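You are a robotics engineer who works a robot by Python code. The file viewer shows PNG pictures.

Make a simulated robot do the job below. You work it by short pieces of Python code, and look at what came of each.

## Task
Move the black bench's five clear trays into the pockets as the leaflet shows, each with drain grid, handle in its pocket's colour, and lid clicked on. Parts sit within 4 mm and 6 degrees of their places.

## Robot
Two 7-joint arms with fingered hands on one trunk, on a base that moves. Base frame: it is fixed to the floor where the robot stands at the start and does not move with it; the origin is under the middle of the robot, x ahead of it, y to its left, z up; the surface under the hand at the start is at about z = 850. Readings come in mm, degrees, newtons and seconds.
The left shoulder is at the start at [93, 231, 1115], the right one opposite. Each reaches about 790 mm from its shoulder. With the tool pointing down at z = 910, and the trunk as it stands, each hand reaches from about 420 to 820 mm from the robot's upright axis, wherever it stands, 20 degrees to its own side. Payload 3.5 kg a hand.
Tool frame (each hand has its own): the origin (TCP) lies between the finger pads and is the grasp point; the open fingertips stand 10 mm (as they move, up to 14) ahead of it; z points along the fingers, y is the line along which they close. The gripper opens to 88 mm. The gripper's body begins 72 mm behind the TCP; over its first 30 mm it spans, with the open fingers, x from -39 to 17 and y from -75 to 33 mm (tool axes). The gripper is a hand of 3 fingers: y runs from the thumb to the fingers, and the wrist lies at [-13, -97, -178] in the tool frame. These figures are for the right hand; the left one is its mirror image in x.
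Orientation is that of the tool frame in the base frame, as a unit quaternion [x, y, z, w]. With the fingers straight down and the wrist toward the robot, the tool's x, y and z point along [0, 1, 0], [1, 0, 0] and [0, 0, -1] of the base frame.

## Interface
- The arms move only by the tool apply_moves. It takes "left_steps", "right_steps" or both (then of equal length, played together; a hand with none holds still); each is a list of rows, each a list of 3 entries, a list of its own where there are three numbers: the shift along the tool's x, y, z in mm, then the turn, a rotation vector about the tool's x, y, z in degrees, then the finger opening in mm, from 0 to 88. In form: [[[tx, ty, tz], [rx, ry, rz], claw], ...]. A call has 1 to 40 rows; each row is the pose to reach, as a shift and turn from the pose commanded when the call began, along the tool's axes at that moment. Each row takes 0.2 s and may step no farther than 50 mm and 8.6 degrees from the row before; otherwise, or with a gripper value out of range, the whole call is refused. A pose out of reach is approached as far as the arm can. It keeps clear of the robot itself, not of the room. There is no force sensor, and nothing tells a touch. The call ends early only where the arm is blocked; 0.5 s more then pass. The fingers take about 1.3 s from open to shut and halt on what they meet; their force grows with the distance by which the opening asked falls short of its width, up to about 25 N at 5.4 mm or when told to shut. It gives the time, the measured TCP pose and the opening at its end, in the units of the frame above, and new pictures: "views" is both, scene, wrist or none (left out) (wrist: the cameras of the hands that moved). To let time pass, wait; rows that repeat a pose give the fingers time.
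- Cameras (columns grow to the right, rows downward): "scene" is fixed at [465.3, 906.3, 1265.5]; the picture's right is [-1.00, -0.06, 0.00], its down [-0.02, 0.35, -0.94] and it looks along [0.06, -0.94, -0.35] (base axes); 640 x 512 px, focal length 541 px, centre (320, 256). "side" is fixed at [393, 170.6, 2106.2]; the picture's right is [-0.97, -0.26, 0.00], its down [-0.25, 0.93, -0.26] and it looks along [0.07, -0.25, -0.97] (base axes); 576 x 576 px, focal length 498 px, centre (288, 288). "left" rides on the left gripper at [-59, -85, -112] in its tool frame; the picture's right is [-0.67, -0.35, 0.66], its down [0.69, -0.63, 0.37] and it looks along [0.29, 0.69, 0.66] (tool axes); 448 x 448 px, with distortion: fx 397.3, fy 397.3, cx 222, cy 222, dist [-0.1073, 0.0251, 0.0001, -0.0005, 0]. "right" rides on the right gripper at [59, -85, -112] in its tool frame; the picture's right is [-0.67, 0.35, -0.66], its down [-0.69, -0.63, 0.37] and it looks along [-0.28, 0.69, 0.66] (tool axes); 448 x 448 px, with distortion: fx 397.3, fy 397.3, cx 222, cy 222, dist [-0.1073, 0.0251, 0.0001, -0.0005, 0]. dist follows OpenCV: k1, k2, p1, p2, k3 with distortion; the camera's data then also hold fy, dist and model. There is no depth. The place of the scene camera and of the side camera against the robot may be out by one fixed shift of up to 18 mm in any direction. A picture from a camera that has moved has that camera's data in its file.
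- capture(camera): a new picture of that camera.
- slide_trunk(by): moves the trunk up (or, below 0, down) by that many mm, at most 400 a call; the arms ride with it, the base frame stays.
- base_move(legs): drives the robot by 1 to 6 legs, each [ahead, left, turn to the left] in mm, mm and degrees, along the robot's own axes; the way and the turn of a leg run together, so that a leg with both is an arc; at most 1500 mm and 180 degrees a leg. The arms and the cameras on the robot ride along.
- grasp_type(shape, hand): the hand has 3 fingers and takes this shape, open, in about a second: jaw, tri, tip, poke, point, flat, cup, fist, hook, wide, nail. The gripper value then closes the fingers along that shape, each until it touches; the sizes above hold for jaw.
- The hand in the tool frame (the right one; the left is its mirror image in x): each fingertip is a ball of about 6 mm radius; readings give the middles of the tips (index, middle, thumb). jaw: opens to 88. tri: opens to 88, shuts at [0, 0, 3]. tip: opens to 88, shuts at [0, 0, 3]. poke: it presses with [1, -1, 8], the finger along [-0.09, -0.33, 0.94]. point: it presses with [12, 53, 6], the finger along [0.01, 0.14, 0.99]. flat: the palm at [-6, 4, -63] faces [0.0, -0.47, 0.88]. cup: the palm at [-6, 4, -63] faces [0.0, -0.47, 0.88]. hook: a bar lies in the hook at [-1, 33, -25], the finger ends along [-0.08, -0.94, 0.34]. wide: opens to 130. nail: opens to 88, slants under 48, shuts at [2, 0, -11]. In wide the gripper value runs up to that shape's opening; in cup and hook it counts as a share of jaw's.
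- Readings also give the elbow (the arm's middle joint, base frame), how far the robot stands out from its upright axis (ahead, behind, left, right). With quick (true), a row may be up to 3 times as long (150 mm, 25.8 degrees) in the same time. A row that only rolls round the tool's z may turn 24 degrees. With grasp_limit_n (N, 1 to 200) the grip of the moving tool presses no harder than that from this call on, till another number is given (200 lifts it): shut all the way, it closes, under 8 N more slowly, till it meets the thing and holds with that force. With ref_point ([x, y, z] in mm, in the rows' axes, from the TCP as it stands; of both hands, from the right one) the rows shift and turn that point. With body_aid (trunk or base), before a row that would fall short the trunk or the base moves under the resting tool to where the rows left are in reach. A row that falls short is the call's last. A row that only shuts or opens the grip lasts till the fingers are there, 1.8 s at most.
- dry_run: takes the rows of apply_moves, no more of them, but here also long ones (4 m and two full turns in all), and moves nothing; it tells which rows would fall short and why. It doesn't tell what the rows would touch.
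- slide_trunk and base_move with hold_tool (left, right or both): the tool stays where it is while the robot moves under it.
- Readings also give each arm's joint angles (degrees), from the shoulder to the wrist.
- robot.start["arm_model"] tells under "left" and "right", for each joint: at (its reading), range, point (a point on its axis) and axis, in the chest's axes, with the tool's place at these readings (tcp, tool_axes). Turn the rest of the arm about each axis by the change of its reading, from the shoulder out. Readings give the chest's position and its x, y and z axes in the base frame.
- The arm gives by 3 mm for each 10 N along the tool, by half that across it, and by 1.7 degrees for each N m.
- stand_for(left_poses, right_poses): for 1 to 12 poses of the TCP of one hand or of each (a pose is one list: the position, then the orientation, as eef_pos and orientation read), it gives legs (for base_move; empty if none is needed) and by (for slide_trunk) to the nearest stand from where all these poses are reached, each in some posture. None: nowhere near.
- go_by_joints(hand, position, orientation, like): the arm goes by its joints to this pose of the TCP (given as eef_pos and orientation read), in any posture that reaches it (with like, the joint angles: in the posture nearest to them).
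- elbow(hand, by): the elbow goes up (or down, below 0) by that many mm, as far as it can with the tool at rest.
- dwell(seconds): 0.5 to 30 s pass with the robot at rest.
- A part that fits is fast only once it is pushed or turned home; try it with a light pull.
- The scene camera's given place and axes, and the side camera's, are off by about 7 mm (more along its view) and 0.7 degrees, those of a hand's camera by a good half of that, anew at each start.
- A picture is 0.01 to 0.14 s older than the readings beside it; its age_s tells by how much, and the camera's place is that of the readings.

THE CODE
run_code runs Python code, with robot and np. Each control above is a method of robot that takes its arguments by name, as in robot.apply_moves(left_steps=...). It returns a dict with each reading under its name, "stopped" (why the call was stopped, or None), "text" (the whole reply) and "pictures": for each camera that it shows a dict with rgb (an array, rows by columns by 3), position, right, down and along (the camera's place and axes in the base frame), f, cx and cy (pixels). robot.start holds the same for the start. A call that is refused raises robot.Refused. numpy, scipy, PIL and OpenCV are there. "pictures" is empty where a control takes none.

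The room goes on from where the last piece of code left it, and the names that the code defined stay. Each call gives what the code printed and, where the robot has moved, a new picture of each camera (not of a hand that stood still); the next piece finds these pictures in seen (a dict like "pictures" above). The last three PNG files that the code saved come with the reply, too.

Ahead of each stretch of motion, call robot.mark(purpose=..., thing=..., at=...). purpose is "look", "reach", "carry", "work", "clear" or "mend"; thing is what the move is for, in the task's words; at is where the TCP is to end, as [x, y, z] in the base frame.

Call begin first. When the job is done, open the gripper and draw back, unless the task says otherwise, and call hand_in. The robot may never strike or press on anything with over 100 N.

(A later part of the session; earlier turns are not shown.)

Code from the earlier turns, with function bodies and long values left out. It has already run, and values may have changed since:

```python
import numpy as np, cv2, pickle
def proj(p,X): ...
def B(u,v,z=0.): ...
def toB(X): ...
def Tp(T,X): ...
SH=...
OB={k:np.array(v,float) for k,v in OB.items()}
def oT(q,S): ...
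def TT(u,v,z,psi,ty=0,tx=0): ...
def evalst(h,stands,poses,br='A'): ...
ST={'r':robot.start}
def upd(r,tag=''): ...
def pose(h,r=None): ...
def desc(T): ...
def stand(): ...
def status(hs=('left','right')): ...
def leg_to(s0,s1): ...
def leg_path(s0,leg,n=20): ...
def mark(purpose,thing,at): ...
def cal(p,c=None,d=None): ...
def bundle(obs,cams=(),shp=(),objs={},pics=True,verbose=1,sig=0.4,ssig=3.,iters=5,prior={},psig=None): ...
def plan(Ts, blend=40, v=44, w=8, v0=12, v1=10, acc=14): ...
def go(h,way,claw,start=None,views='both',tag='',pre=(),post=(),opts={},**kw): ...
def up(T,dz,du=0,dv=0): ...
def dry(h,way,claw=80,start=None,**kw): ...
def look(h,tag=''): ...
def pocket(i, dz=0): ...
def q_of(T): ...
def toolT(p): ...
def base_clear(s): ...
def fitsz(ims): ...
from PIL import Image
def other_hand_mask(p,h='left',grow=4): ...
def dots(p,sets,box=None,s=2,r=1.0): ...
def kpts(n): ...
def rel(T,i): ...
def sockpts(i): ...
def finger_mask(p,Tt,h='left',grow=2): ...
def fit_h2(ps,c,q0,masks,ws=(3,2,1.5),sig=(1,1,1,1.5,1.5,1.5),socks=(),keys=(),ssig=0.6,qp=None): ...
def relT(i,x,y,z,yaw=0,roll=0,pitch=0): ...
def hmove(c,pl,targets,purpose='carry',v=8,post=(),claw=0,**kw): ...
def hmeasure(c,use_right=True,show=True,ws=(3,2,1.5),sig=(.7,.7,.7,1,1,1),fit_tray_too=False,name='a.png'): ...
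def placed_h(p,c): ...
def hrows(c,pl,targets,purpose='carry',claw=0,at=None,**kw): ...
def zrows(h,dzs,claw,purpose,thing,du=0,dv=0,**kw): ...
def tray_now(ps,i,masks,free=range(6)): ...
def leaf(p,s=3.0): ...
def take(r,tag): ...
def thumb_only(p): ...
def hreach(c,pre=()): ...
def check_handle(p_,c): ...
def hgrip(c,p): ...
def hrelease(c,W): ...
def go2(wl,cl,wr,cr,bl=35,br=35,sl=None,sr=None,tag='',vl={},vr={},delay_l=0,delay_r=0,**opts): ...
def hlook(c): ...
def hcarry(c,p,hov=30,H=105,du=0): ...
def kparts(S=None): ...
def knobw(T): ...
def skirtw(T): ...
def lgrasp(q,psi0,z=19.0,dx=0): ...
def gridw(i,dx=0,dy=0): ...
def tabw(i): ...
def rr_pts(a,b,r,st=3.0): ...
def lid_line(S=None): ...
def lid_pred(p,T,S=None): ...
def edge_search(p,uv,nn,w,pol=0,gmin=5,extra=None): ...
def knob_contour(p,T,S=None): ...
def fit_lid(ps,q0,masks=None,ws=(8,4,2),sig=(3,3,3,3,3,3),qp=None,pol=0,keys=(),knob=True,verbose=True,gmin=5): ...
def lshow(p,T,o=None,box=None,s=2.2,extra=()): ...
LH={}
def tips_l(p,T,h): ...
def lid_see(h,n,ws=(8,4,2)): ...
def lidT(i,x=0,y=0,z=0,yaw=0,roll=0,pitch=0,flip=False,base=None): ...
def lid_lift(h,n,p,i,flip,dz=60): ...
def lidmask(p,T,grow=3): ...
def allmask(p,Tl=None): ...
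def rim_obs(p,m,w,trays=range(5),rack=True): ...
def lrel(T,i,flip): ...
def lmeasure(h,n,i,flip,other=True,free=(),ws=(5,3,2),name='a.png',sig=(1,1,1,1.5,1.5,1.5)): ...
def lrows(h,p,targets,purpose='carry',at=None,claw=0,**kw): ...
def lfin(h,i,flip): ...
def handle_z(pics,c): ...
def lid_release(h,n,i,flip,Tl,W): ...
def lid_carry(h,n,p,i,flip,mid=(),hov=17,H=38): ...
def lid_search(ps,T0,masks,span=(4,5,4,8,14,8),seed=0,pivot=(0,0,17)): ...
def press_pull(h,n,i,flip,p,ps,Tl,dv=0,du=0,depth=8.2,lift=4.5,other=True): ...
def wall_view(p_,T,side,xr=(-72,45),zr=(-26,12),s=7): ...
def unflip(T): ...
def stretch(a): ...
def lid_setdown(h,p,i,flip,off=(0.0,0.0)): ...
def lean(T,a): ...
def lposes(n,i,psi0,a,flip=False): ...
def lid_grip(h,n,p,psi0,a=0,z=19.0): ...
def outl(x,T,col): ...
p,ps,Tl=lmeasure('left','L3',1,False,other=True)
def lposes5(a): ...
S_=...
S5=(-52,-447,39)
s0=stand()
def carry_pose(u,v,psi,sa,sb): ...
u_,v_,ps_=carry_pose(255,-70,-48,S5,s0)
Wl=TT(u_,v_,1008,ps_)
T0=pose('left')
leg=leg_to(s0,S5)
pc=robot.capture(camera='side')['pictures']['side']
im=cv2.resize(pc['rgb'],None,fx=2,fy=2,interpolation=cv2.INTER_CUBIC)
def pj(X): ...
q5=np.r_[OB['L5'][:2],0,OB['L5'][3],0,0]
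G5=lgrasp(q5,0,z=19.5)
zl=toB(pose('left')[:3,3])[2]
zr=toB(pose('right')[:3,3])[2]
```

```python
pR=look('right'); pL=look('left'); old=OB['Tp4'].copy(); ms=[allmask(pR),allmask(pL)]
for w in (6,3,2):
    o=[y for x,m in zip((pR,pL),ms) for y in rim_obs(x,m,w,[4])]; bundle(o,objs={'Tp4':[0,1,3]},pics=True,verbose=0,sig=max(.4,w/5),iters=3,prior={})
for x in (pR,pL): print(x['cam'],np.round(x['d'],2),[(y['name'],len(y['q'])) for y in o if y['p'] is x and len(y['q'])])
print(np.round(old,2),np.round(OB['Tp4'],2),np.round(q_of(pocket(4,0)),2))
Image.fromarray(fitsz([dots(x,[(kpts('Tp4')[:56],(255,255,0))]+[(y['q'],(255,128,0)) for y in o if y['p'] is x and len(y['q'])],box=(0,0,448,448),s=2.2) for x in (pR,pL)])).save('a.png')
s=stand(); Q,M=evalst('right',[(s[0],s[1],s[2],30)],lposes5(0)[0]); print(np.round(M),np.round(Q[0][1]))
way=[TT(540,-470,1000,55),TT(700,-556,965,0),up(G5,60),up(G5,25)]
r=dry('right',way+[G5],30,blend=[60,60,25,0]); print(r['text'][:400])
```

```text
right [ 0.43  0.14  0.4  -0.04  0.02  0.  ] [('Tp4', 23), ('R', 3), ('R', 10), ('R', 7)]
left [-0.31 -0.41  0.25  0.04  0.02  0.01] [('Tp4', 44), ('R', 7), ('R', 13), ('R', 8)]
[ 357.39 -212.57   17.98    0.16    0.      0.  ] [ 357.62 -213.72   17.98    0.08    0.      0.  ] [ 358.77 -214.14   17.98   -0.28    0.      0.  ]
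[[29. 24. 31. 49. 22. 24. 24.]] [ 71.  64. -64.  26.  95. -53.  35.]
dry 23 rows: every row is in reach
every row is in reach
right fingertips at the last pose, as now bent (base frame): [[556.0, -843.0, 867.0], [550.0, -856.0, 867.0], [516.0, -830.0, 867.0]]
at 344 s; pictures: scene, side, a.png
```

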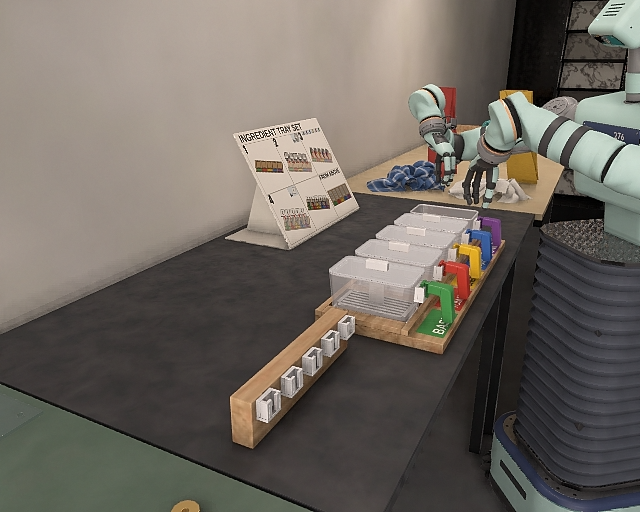

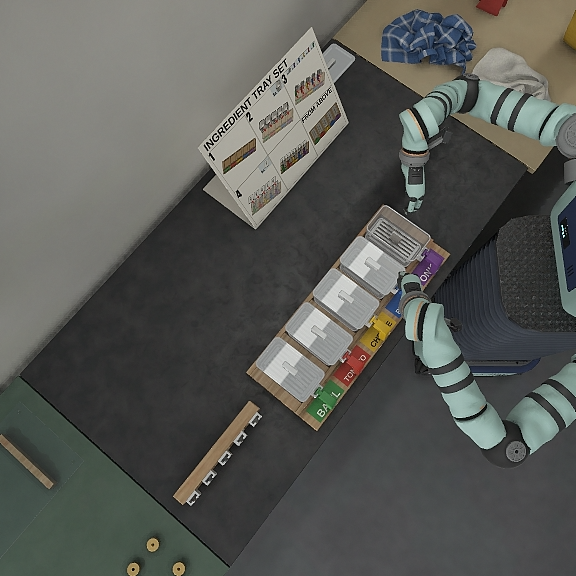

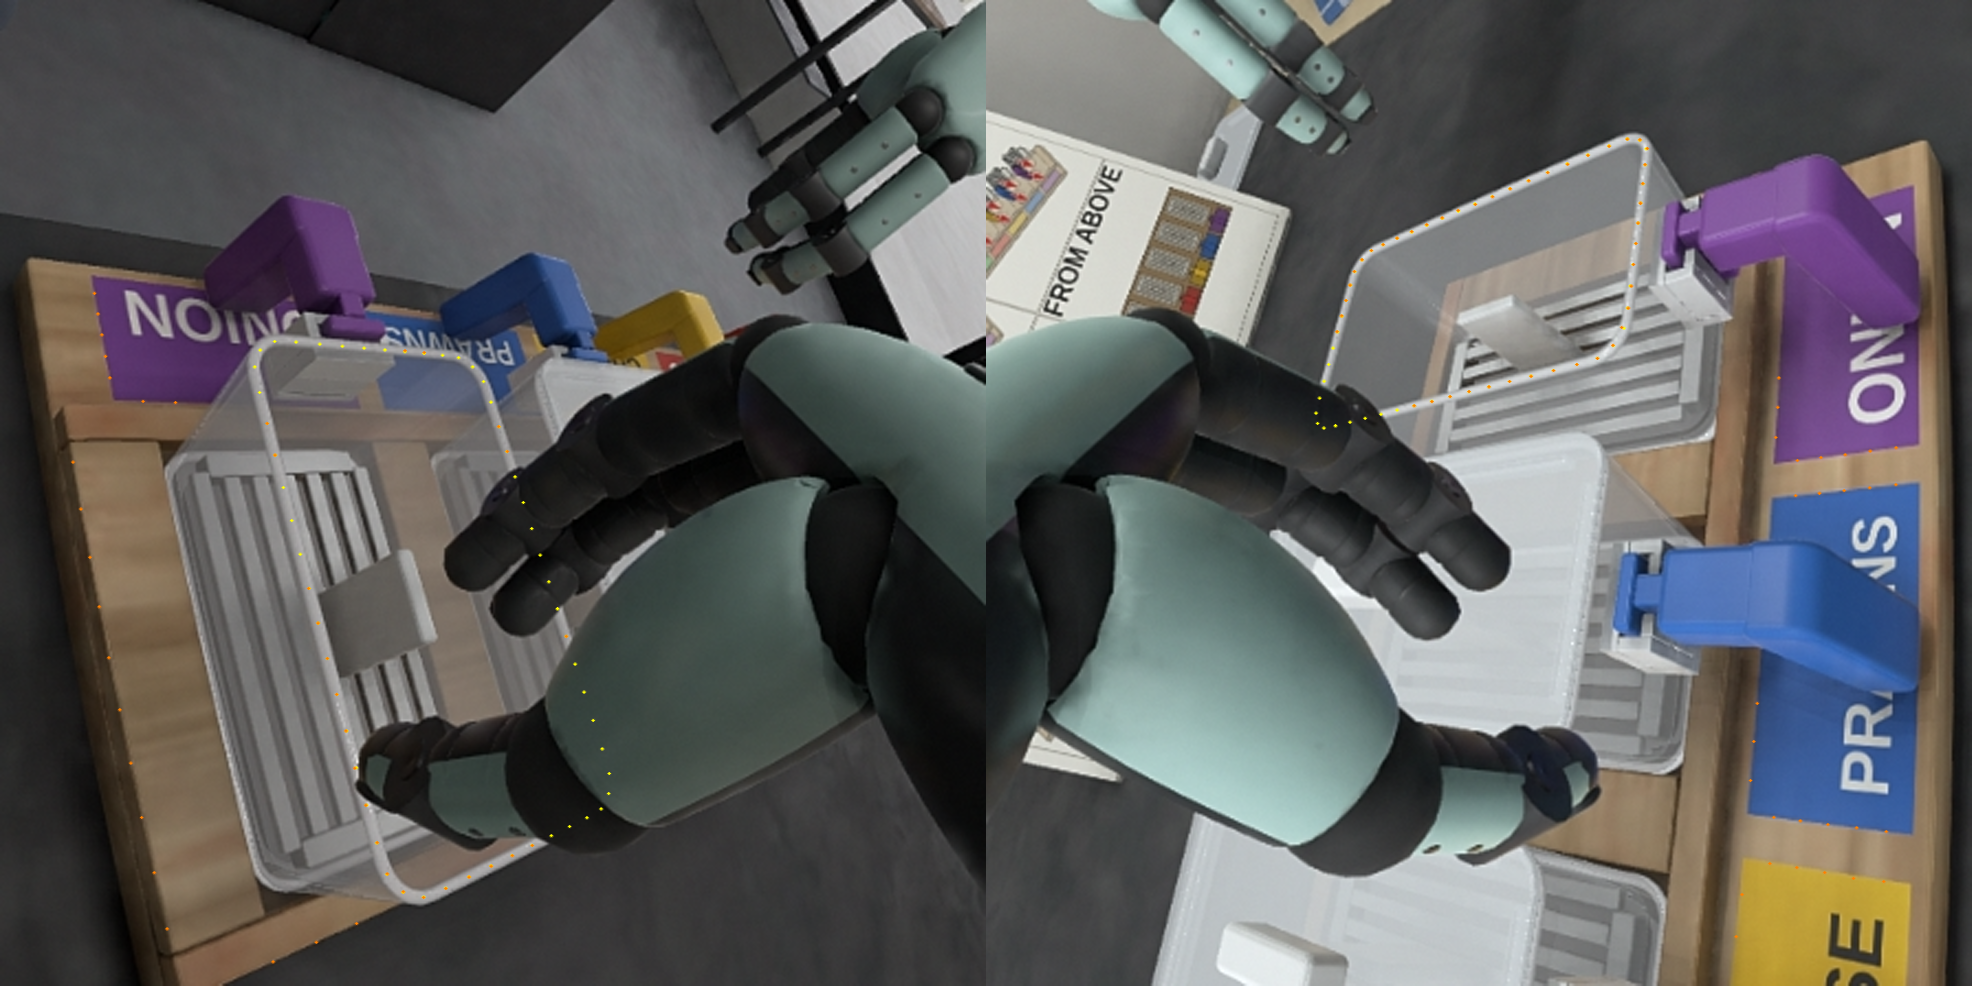

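```python
from scipy.optimize import least_squares
c=cal(pL)
f=least_squares(lambda x: proj(c,B(x[0],x[1],851))-np.array([138.3,94.5]),[666,-436]); print('leaflet bottom right corner',np.round(f.x))
pc=robot.capture(camera='side')['pictures']['side']
f1=least_squares(lambda x: pj(B(x[0],x[1],851))-np.array([348.5,122.5]),[666,-436]); f2=least_squares(lambda x: pj(B(x[0],x[1],1115))-np.array([312.3,27.3]),[815,-436]); print(np.round(f1.x),np.round(f2.x))
P=plan([pose('right')]+way+[G5],blend=[60,60,25,0])
for T in P[8:]: print(desc(T)[:42],' cam',np.round(toB(Tp(T,np.array([[59,-85,-112.]]))[0])),' wrist',np.round(toB(Tp(T,np.array([[-13,-97,-178.]]))[0])))
```

```text
leaflet bottom right corner [ 673. -444.]
[ 673. -442.] [ 816. -437.]
uvz [ 515.6 -438.1  999.7] psi 66.82 zaxis  cam [ 428. -493. 1112.]  wrist [ 489. -533. 1178.]
uvz [ 533.6 -456.3  998.3] psi 59.06 zaxis  cam [ 439. -499. 1110.]  wrist [ 495. -546. 1176.]
uvz [ 553.  -472.7  995.9] psi 51.30 zaxis  cam [ 454. -502. 1108.]  wrist [ 502. -557. 1174.]
uvz [ 573.8 -487.3  992.3] psi 43.53 zaxis  cam [ 472. -503. 1104.]  wrist [ 512. -564. 1170.]
uvz [ 595.9 -500.1  987.8] psi 35.77 zaxis  cam [ 492. -502. 1100.]  wrist [ 525. -567. 1166.]
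uvz [ 618.5 -512.2  982.8] psi 28.01 zaxis  cam [ 516. -500. 1095.]  wrist [ 539. -569. 1161.]
uvz [ 641.1 -524.3  977.9] psi 20.24 zaxis  cam [ 541. -498. 1090.]  wrist [ 555. -570. 1156.]
uvz [ 665.2 -536.5  972.5] psi 12.48 zaxis  cam [ 569. -497. 1084.]  wrist [ 573. -570. 1150.]
uvz [ 699.  -548.4  964.3] psi 4.80 zaxis   cam [ 609. -497. 1076.]  wrist [ 603. -569. 1142.]
uvz [ 739.7 -555.3  953.5] psi 0.21 zaxis   cam [ 654. -497. 1066.]  wrist [ 643. -569. 1132.]
uvz [ 780.6 -555.9  941.9] psi -0.46 zaxis  cam [ 696. -496. 1054.]  wrist [ 684. -568. 1120.]
uvz [ 815.9 -555.9  929.7] psi -0.66 zaxis  cam [ 732. -496. 1042.]  wrist [ 719. -568. 1108.]
uvz [ 826.3 -555.9  904. ] psi -0.72 zaxis  cam [ 742. -496. 1016.]  wrist [ 729. -568. 1082.]
uvz [ 826.3 -555.9  882.4] psi -0.72 zaxis  cam [ 742. -496.  994.]  wrist [ 729. -568. 1060.]
uvz [ 826.3 -555.9  868.8] psi -0.72 zaxis  cam [ 742. -496.  981.]  wrist [ 729. -568. 1047.]
at 344 s; pictures: none, as the robot has not moved
```

```python
mark('reach','lid',G5[:3,3])
way=[TT(540,-470,1000,55),TT(700,-558,965,0),up(G5,60,-6,-2),up(G5,27,-2,-2)]
go('right',way,30,blend=[60,60,25],v=42,v0=14,v1=7,tag='L5 hover')
p=lid_see('right','L5',ws=(14,8,4,2)); print(np.round(OB['L5'],2)); status()
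```

```text
22 rows; end uvz [ 824.2 -559.8  897.4] psi -0.74 zaxis [-0.004 -0.002 -1.   ] gap 28.3 | err [-0.2 -1.9  1.6] 0.26 deg q [ 61.  59. -14.  33.  61. -70.  36.]
lid [ 826.22 -556.74    0.01   89.39    0.02    0.01] sd [0.1  0.08 0.16 0.13 0.15 0.16] n [(81, 0)] med 0.06 {}
TCP in lid [-3.2  2.5 48.5] tips [[1.6, -17.7, 45.5], [-11.8, -17.3, 46.0], [-3.2, 24.4, 44.9]] gap 28.3
[ 826.22 -556.74    0.01   89.39    0.02    0.01]
t 349.3 stand [ -58.5 -437.7   37.8] chest [-205.5, -371.4, 1127.5] trunk [-206.0, 249.0]
left uvz [ 253.2  -67.3 1006.5] psi -49.36 zaxis [-0.002 -0.001 -1.   ] gap 30.6 q [74.8, 58.2, -45.3, 105.2, 129.4, -86.9, -1.6] elbow [ -68.   91. 1108.]
right uvz [ 824.2 -559.8  897.4] psi -0.74 zaxis [-0.004 -0.002 -1.   ] gap 28.3 q [60.8, 59.0, -14.5, 33.2, 61.2, -70.3, 36.4] elbow [ 439. -620. 1071.]
at 349 s; pictures: scene, right, side, a.png
```

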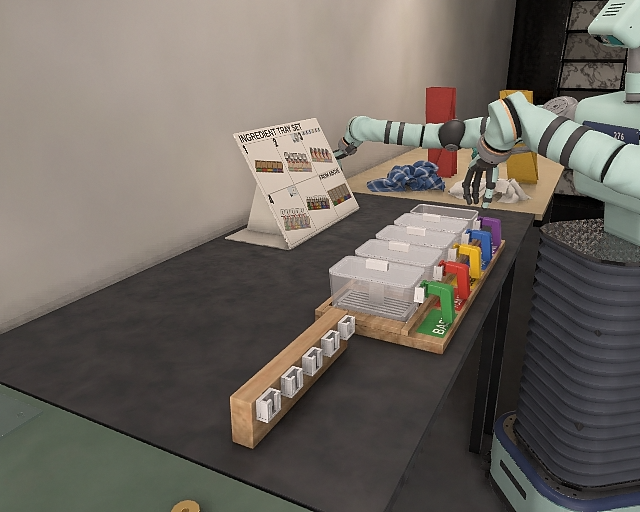

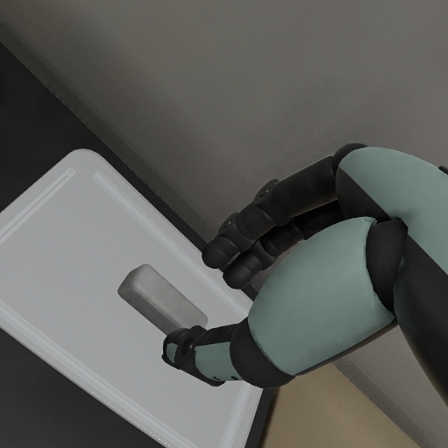

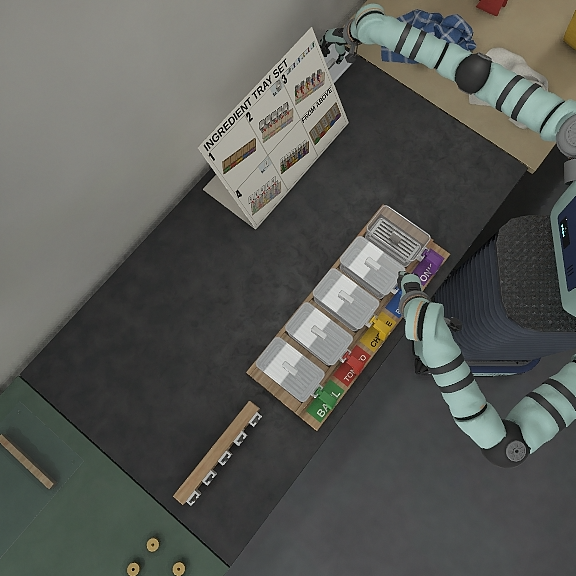

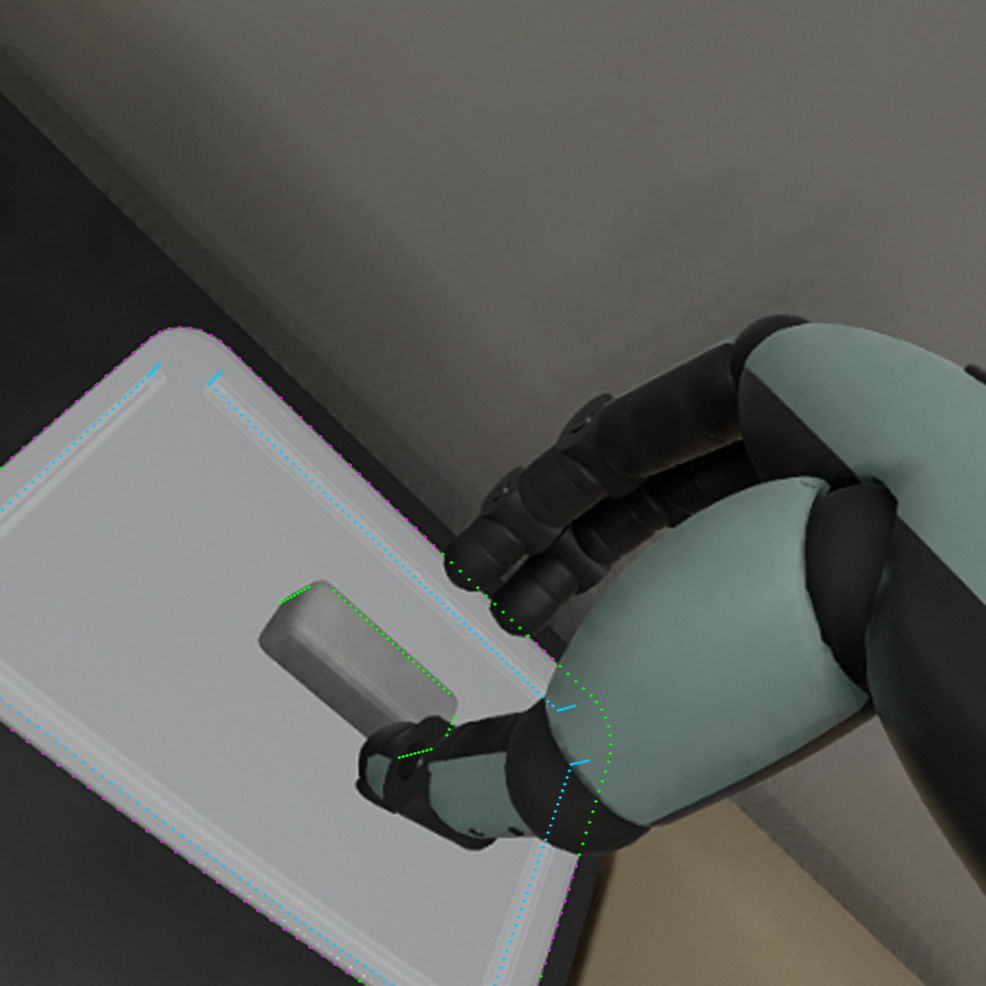

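```python
p=lid_grip('right','L5',p,0,a=0,z=19.0); status()
```

```text
dry 3 rows: every row is in reach
7 rows; end uvz [ 828.  -554.8  869.1] psi -0.74 zaxis [ 0.003  0.005 -1.   ] gap 8.7 | err [1.8 1.9 0.5] 0.37 deg q [ 62.  56. -16.  26.  59. -63.  32.]
lid [ 826.55 -554.93   -0.12   89.46    0.04   -0.06] sd [0.2  0.08 0.25 0.16 0.32 0.28] n [(74, 0)] med 0.06 {}
TCP in lid [-0.6 -1.7 20.3] tips [[5.7, -9.6, 16.3], [-9.1, -10.6, 18.0], [-0.4, 10.6, 17.4]] gap 8.7
t 351.9 stand [ -58.5 -437.7   37.8] chest [-206.1, -371.1, 1127.5] trunk [-206.0, 249.0]
left uvz [ 252.8  -67.1 1006.5] psi -49.36 zaxis [-0.001 -0.003 -1.   ] gap 30.6 q [74.8, 58.2, -45.3, 105.1, 129.4, -86.9, -1.7] elbow [ -67.   90. 1106.]
right uvz [ 828.  -554.8  869.1] psi -0.74 zaxis [ 0.003  0.005 -1.   ] gap 8.7 q [62.4, 56.1, -15.5, 25.9, 59.2, -63.2, 31.7] elbow [ 441. -604. 1068.]
at 352 s; pictures: scene, right, side, a.png
```

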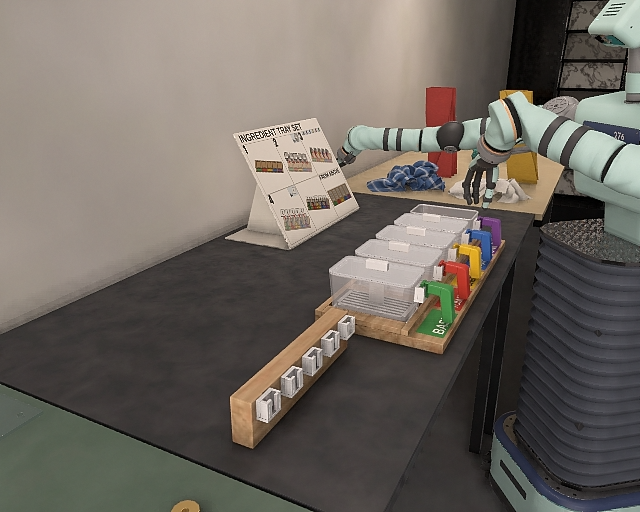

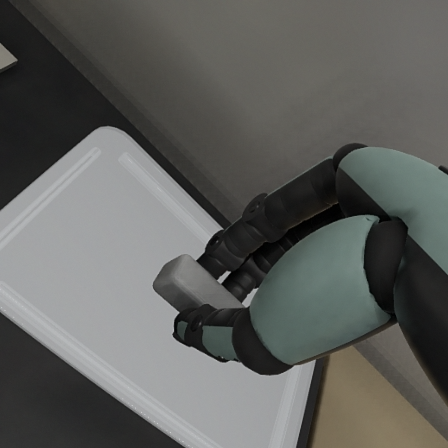

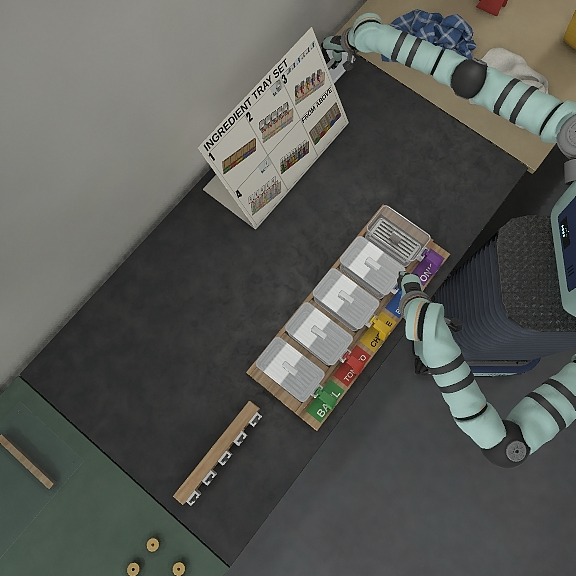

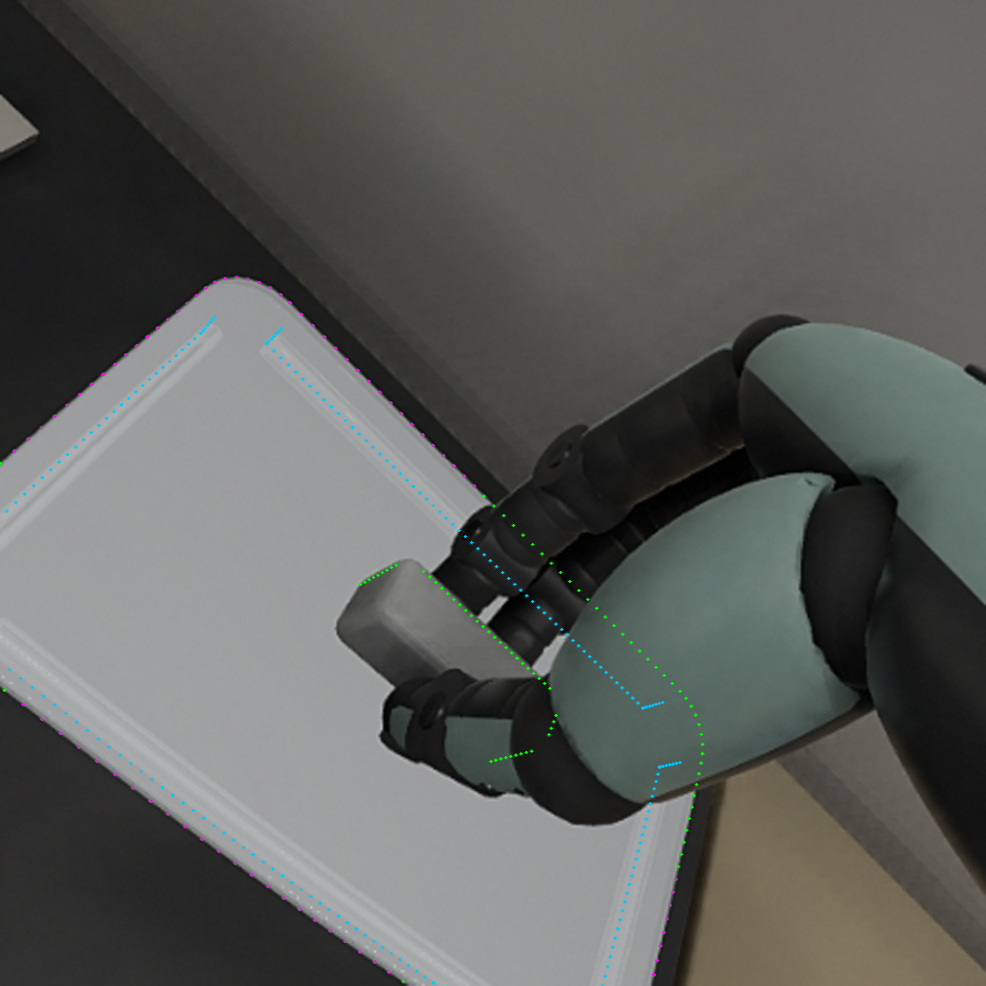

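```python
h='right'; Tt=toolT(p); Hi=np.linalg.inv(LH[h])
print(desc(lidT(4,flip=True)@Hi))
way=[up(Tt,42,-8,-2),TT(640,-560,955,0),TT(470,-420,995,55),lidT(4,z=38,flip=True)@Hi,lidT(4,z=17,flip=True)@Hi]; bl=[22,60,70,18]
r=dry(h,way+[lidT(4,z=-9,flip=True)@Hi],0,start=Tt,blend=bl+[0])
P=plan([Tt]+way,blend=bl,v=38,w=7.5,v0=7,v1=7)
for T in P: print(desc(T)[:42],' cam',np.round(toB(Tp(T,np.array([[59,-85,-112.]]))[0])))
```

```text
uvz [ 358.2 -212.   953.2] psi 89.88 zaxis [-0.003  0.004 -1.   ]
dry 21 rows: every row is in reach
uvz [ 825.7 -556.2  882.7] psi -0.74 zaxis  cam [ 741. -497.  995.]
uvz [ 815.9 -557.3  907.3] psi -0.72 zaxis  cam [ 731. -498. 1019.]
uvz [ 782.2 -558.   920.6] psi -0.59 zaxis  cam [ 698. -499. 1033.]
uvz [ 746.1 -558.5  929.3] psi -0.44 zaxis  cam [ 661. -499. 1041.]
uvz [ 709.9 -559.   938.1] psi -0.29 zaxis  cam [ 625. -500. 1050.]
uvz [ 673.8 -557.7  946.8] psi 0.54 zaxis   cam [ 588. -500. 1059.]
uvz [ 638.8 -548.8  955.2] psi 4.30 zaxis   cam [ 550. -496. 1067.]
uvz [ 607.2 -532.   962.7] psi 10.98 zaxis  cam [ 513. -490. 1075.]
uvz [ 583.4 -513.4  968.3] psi 18.32 zaxis  cam [ 484. -484. 1080.]
uvz [ 560.7 -494.7  973.7] psi 25.67 zaxis  cam [ 459. -478. 1086.]
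uvz [ 538. -476.  979.] psi 33.01 zaxis [-  cam [ 435. -473. 1091.]
uvz [ 515.3 -457.1  984.3] psi 40.36 zaxis  cam [ 412. -467. 1096.]
uvz [ 492.4 -435.2  988.9] psi 47.70 zaxis  cam [ 392. -458. 1101.]
uvz [ 469.5 -408.6  992.3] psi 55.04 zaxis  cam [ 372. -445. 1104.]
uvz [ 448.3 -378.1  993.9] psi 61.75 zaxis  cam [ 356. -425. 1106.]
uvz [ 430.  -345.7  993.6] psi 67.46 zaxis  cam [ 343. -402. 1106.]
uvz [ 412.4 -312.9  993. ] psi 72.96 zaxis  cam [ 331. -377. 1105.]
uvz [ 394.8 -280.1  992.4] psi 78.45 zaxis  cam [ 320. -352. 1104.]
uvz [ 378.3 -249.5  991.9] psi 83.60 zaxis  cam [ 310. -328. 1104.]
uvz [ 365.5 -225.7  991.3] psi 87.59 zaxis  cam [ 303. -309. 1103.]
uvz [ 358.7 -213.   981. ] psi 89.71 zaxis  cam [ 300. -298. 1093.]
uvz [ 358.2 -212.   970.2] psi 89.88 zaxis  cam [ 299. -297. 1082.]
at 352 s; pictures: scene, side
```

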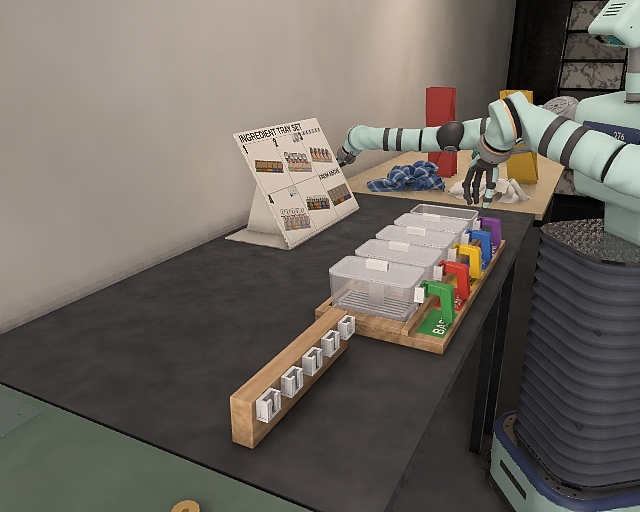

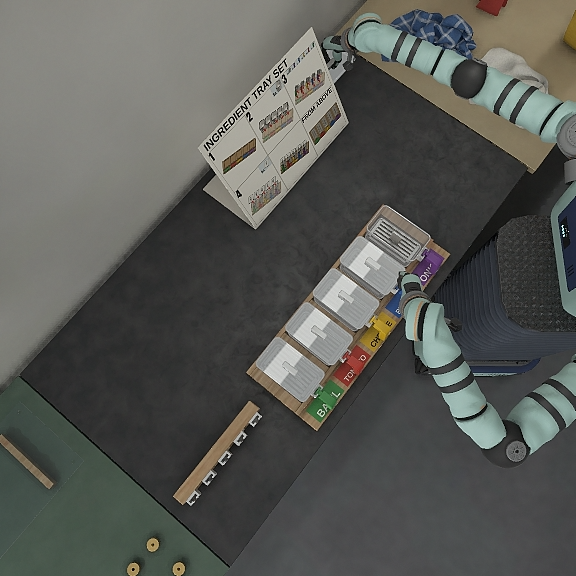

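```python
mark('carry','lid',lfin(h,4,True)); go(h,way,0,start=Tt,blend=bl,v=38,w=7.5,v0=7,v1=7,tag='L5 over tray')
H0=LH[h].copy()
p,ps,Tl=lmeasure('right','L5',4,True,other=True,ws=(8,4,2),sig=(1.5,1.5,1.5,2.5,2.5,2.5)); tips_l(p,Tl,'right')
```

```text
22 rows; end uvz [ 356.9 -212.   966.8] psi 89.85 zaxis [-0.004 -0.001 -1.   ] gap 8.3 | err [-1.2  0.1 -3.4] 0.31 deg q [ 60.  46. -34. 120.  96. -99.  49.]
right d [-0.14  0.2  -0.14 -0.01 -0.01  0.  ] [('Tp4', 7)]
left d [ 0.2   0.48  0.19 -0.04  0.03  0.  ] [('Tp4', 23), ('R', 8), ('R', 13), ('R', 8)]
pred [-1.    0.14 13.88 -0.   -0.36  0.07]
lid [ 358.06 -214.72   97.62 -179.97   -0.03    0.62] sd [0.09 0.24 0.33 0.19 0.41 0.35] n [(73, 0)] med 0.22 {}
own  [ 0.44 -1.   13.92 -0.05  0.03 -0.62]
lid [ 358.08 -214.61   97.5  -179.93   -0.16    0.66] sd [0.07 0.08 0.07 0.14 0.1  0.1 ] n [(73, 0), (29, 0)] med 0.2 {}
both [ 0.46 -0.89 13.8  -0.01  0.16 -0.66]
TCP in lid [ 0.7 -2.9 20.3] tips [[4.2, -11.1, 15.9], [-8.5, -11.4, 16.7], [-0.5, 10.2, 18.0]] gap 8.3
at 358 s; pictures: scene, right, side, a.png
```

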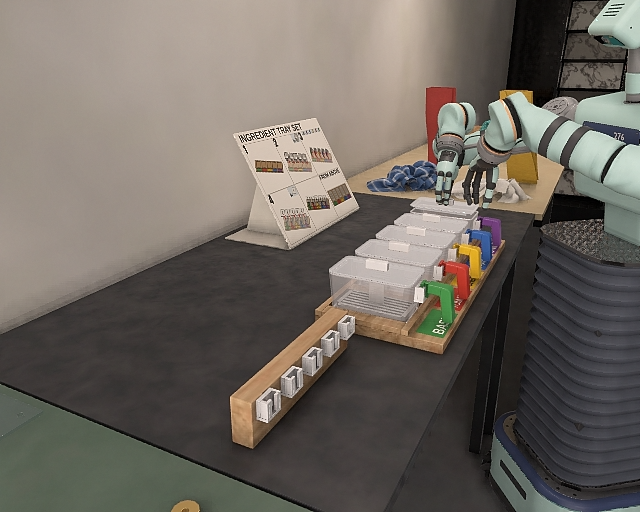

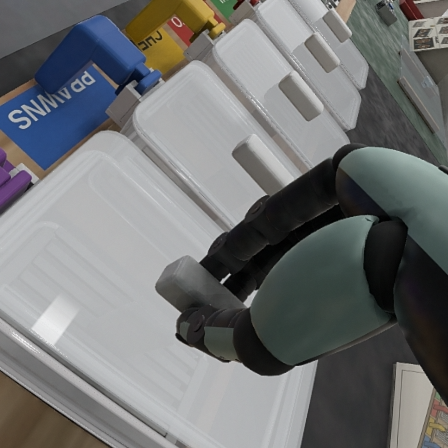

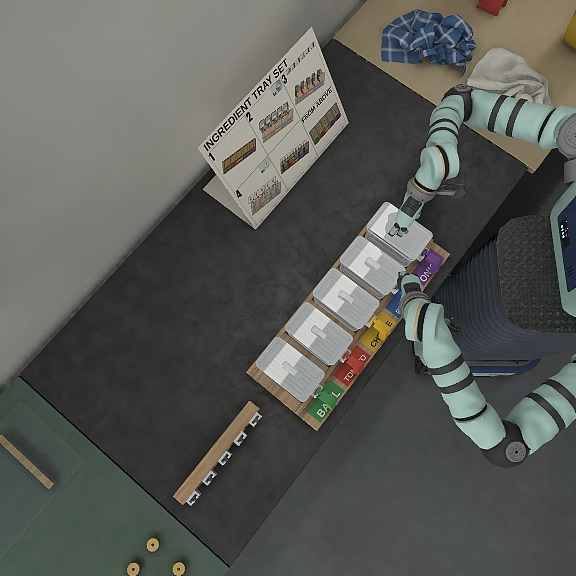

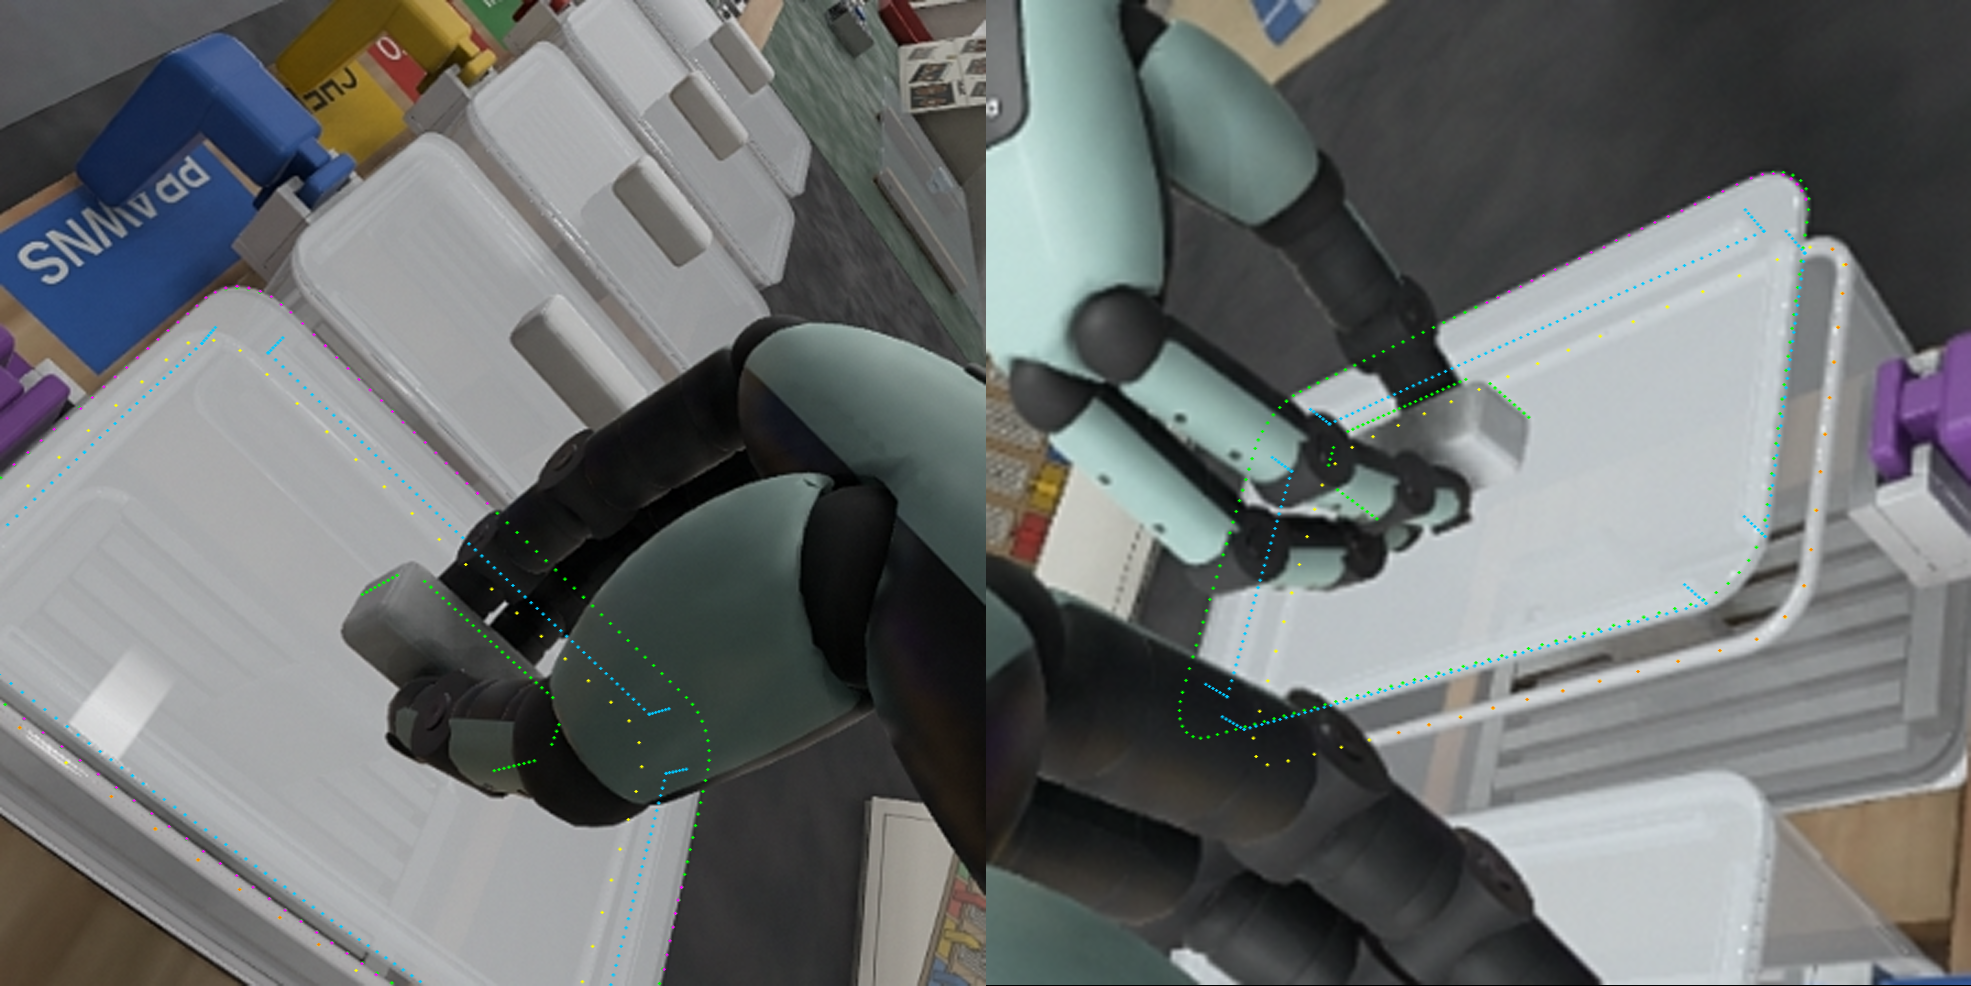

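```python
Tpred=toolT(p)@H0
T2=lid_search(ps,Tpred,[None,other_hand_mask(ps[1],'right')],span=(3,3,3,4,6,5)); print(np.round(lrel(T2,4,True),2))
ims=[]
for x,box in ((p,(0,270,200,448)),(ps[1],(150,40,330,200))):
    g=x['rgb'][box[1]:box[3],box[0]:box[2]].astype(np.float32); s=850/g.shape[0]
    im=cv2.resize(g.astype(np.uint8),None,fx=s,fy=s,interpolation=cv2.INTER_CUBIC)
    for T,c in ((Tl,(255,0,0)),(Tpred,(0,120,255)),(T2,(0,200,0))):
        U=lid_pred(x,T)[0]
        for a in U[::2]: cv2.circle(im,(int((a[0]-box[0]+.5)*s),int((a[1]-box[1]+.5)*s)),2,c,-1)
    ims.append(im)
Image.fromarray(fitsz(ims)).save('a.png')
```

```text
search [-0.8 -1.   0.1  0.6  2.1  1.1] 154.0
[ 0.11  0.52 14.01  0.61 -2.46 -1.04]
at 358 s; pictures: a.png
```

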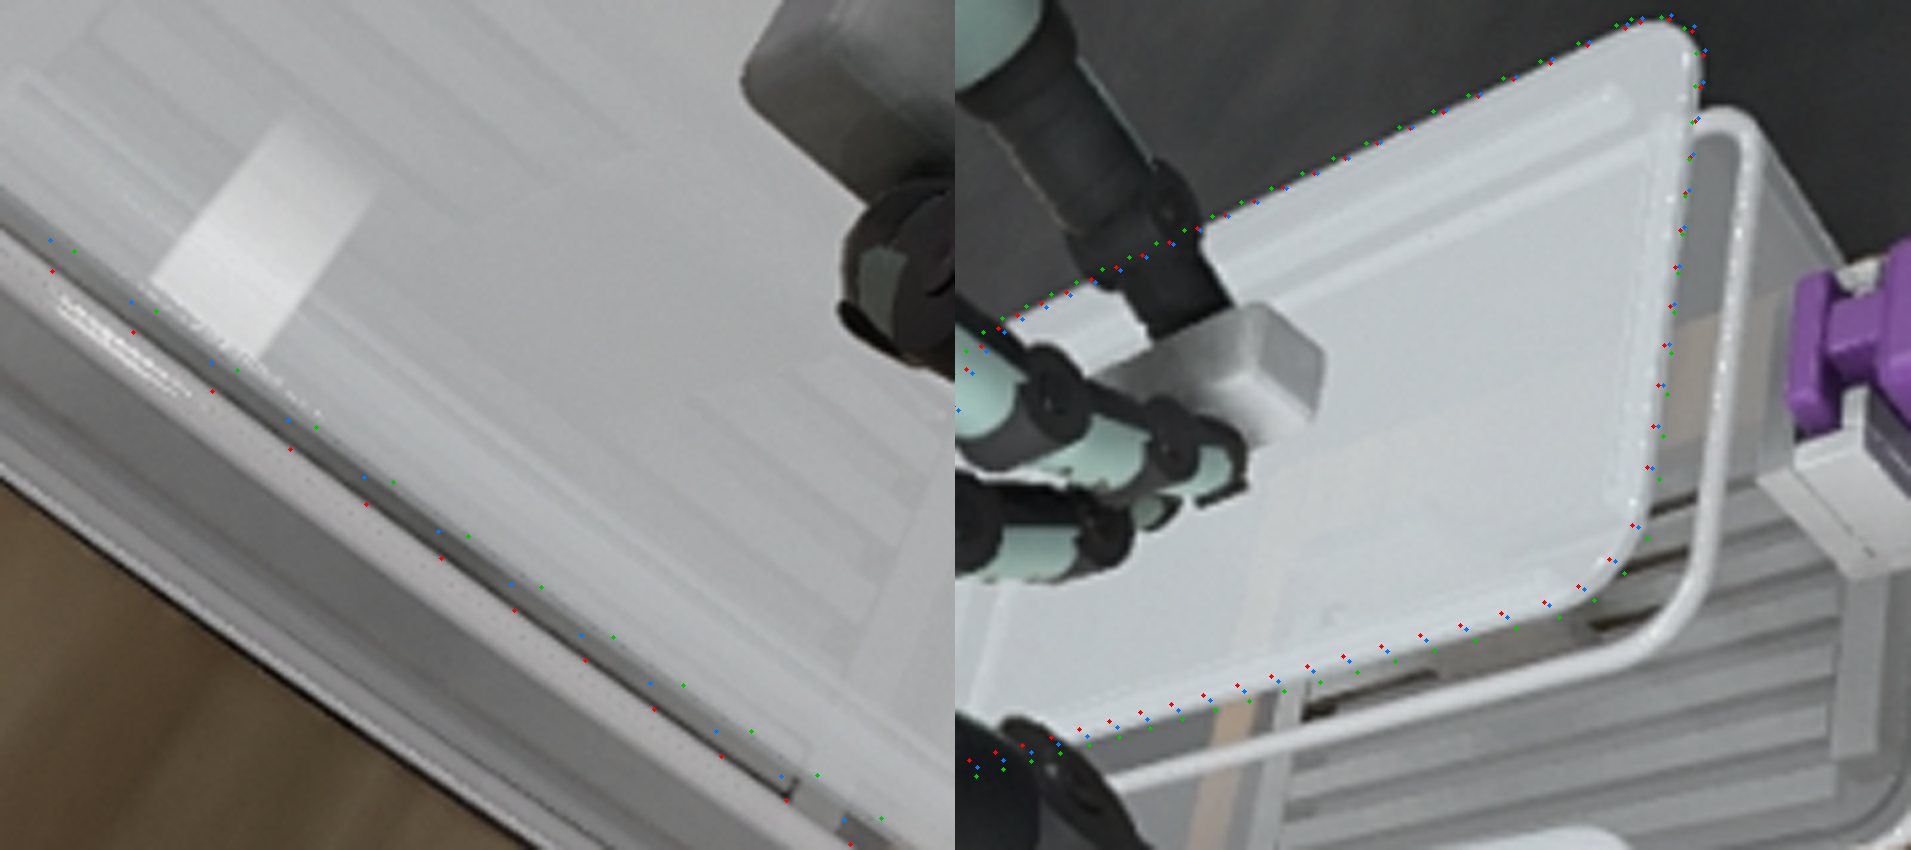

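```python
LH['right']=np.linalg.inv(toolT(p))@T2
p,ps,Tl=lmeasure('right','L5',4,True,other=True,ws=(2,2,1.5),sig=(1,1,1,1.5,1.5,1.5),name='b.png'); tips_l(p,Tl,'right')
if np.abs(lrel(Tl,4,True)-lrel(T2,4,True)).max()<1.2:
    lrows('right',p,[lidT(4,z=11.5,roll=-.8,flip=True),lidT(4,z=9.3,flip=True)],at=lfin('right',4,True))
    p,ps,Tl=lmeasure('right','L5',4,True,other=True,ws=(3,2,1.5)); tips_l(p,Tl,'right')
```

```text
right d [-0.26  0.15  0.01 -0.02 -0.03 -0.01] [('Tp4', 8), ('R', 3)]
left d [ 0.2   0.48  0.17 -0.04  0.03  0.  ] [('Tp4', 23), ('R', 8), ('R', 13), ('R', 8)]
pred [ 0.02  0.58 13.83  0.62 -2.48 -1.04]
lid [ 357.94 -212.97   97.21 -179.69    2.04    0.56] sd [0.09 0.21 0.27 0.18 0.31 0.3 ] n [(69, 0)] med 0.18 {}
own  [ 0.32  0.75 13.51  0.22 -2.04 -0.56]
lid [ 357.92 -212.97   97.19 -179.72    2.01    0.61] sd [0.07 0.07 0.07 0.12 0.1  0.1 ] n [(69, 0), (28, 0)] med 0.15 {}
both [ 0.3   0.75 13.49  0.19 -2.01 -0.61]
TCP in lid [ 0.6 -0.6 20.5] tips [[4.1, -8.9, 16.4], [-8.6, -9.1, 17.2], [-0.5, 12.5, 17.6]] gap 8.3
uvz [ 355.  -213.1  963.3] psi 89.94 zaxis [-0.016  0.038 -0.999] gap 8.3 None
right d [ 0.25 -0.35  0.23  0.02  0.02  0.01] [('Tp4', 5)]
left d [ 0.23  0.48  0.14 -0.04  0.03 -0.  ] [('Tp4', 22), ('R', 7), ('R', 13), ('R', 8)]
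pred [-1.66  0.01  9.55  0.2   0.3   0.04]
lid [ 355.95 -213.7    93.29 -179.54   -0.19   -0.1 ] sd [0.09 0.21 0.25 0.17 0.3  0.28] n [(75, 0)] med 0.1 {}
own  [-1.67  0.03  9.59  0.38  0.19  0.1 ]
lid [ 355.95 -213.7    93.3  -179.57   -0.19   -0.07] sd [0.07 0.07 0.07 0.12 0.09 0.09] n [(76, 0), (28, 0)] med 0.11 {}
both [-1.67  0.02  9.6   0.35  0.19  0.07]
TCP in lid [ 0.6 -0.5 20.4] tips [[4.1, -8.9, 16.4], [-8.6, -9.0, 17.2], [-0.4, 12.5, 17.6]] gap 8.3
at 358 s; pictures: scene, right, side, b.png, a.png
```

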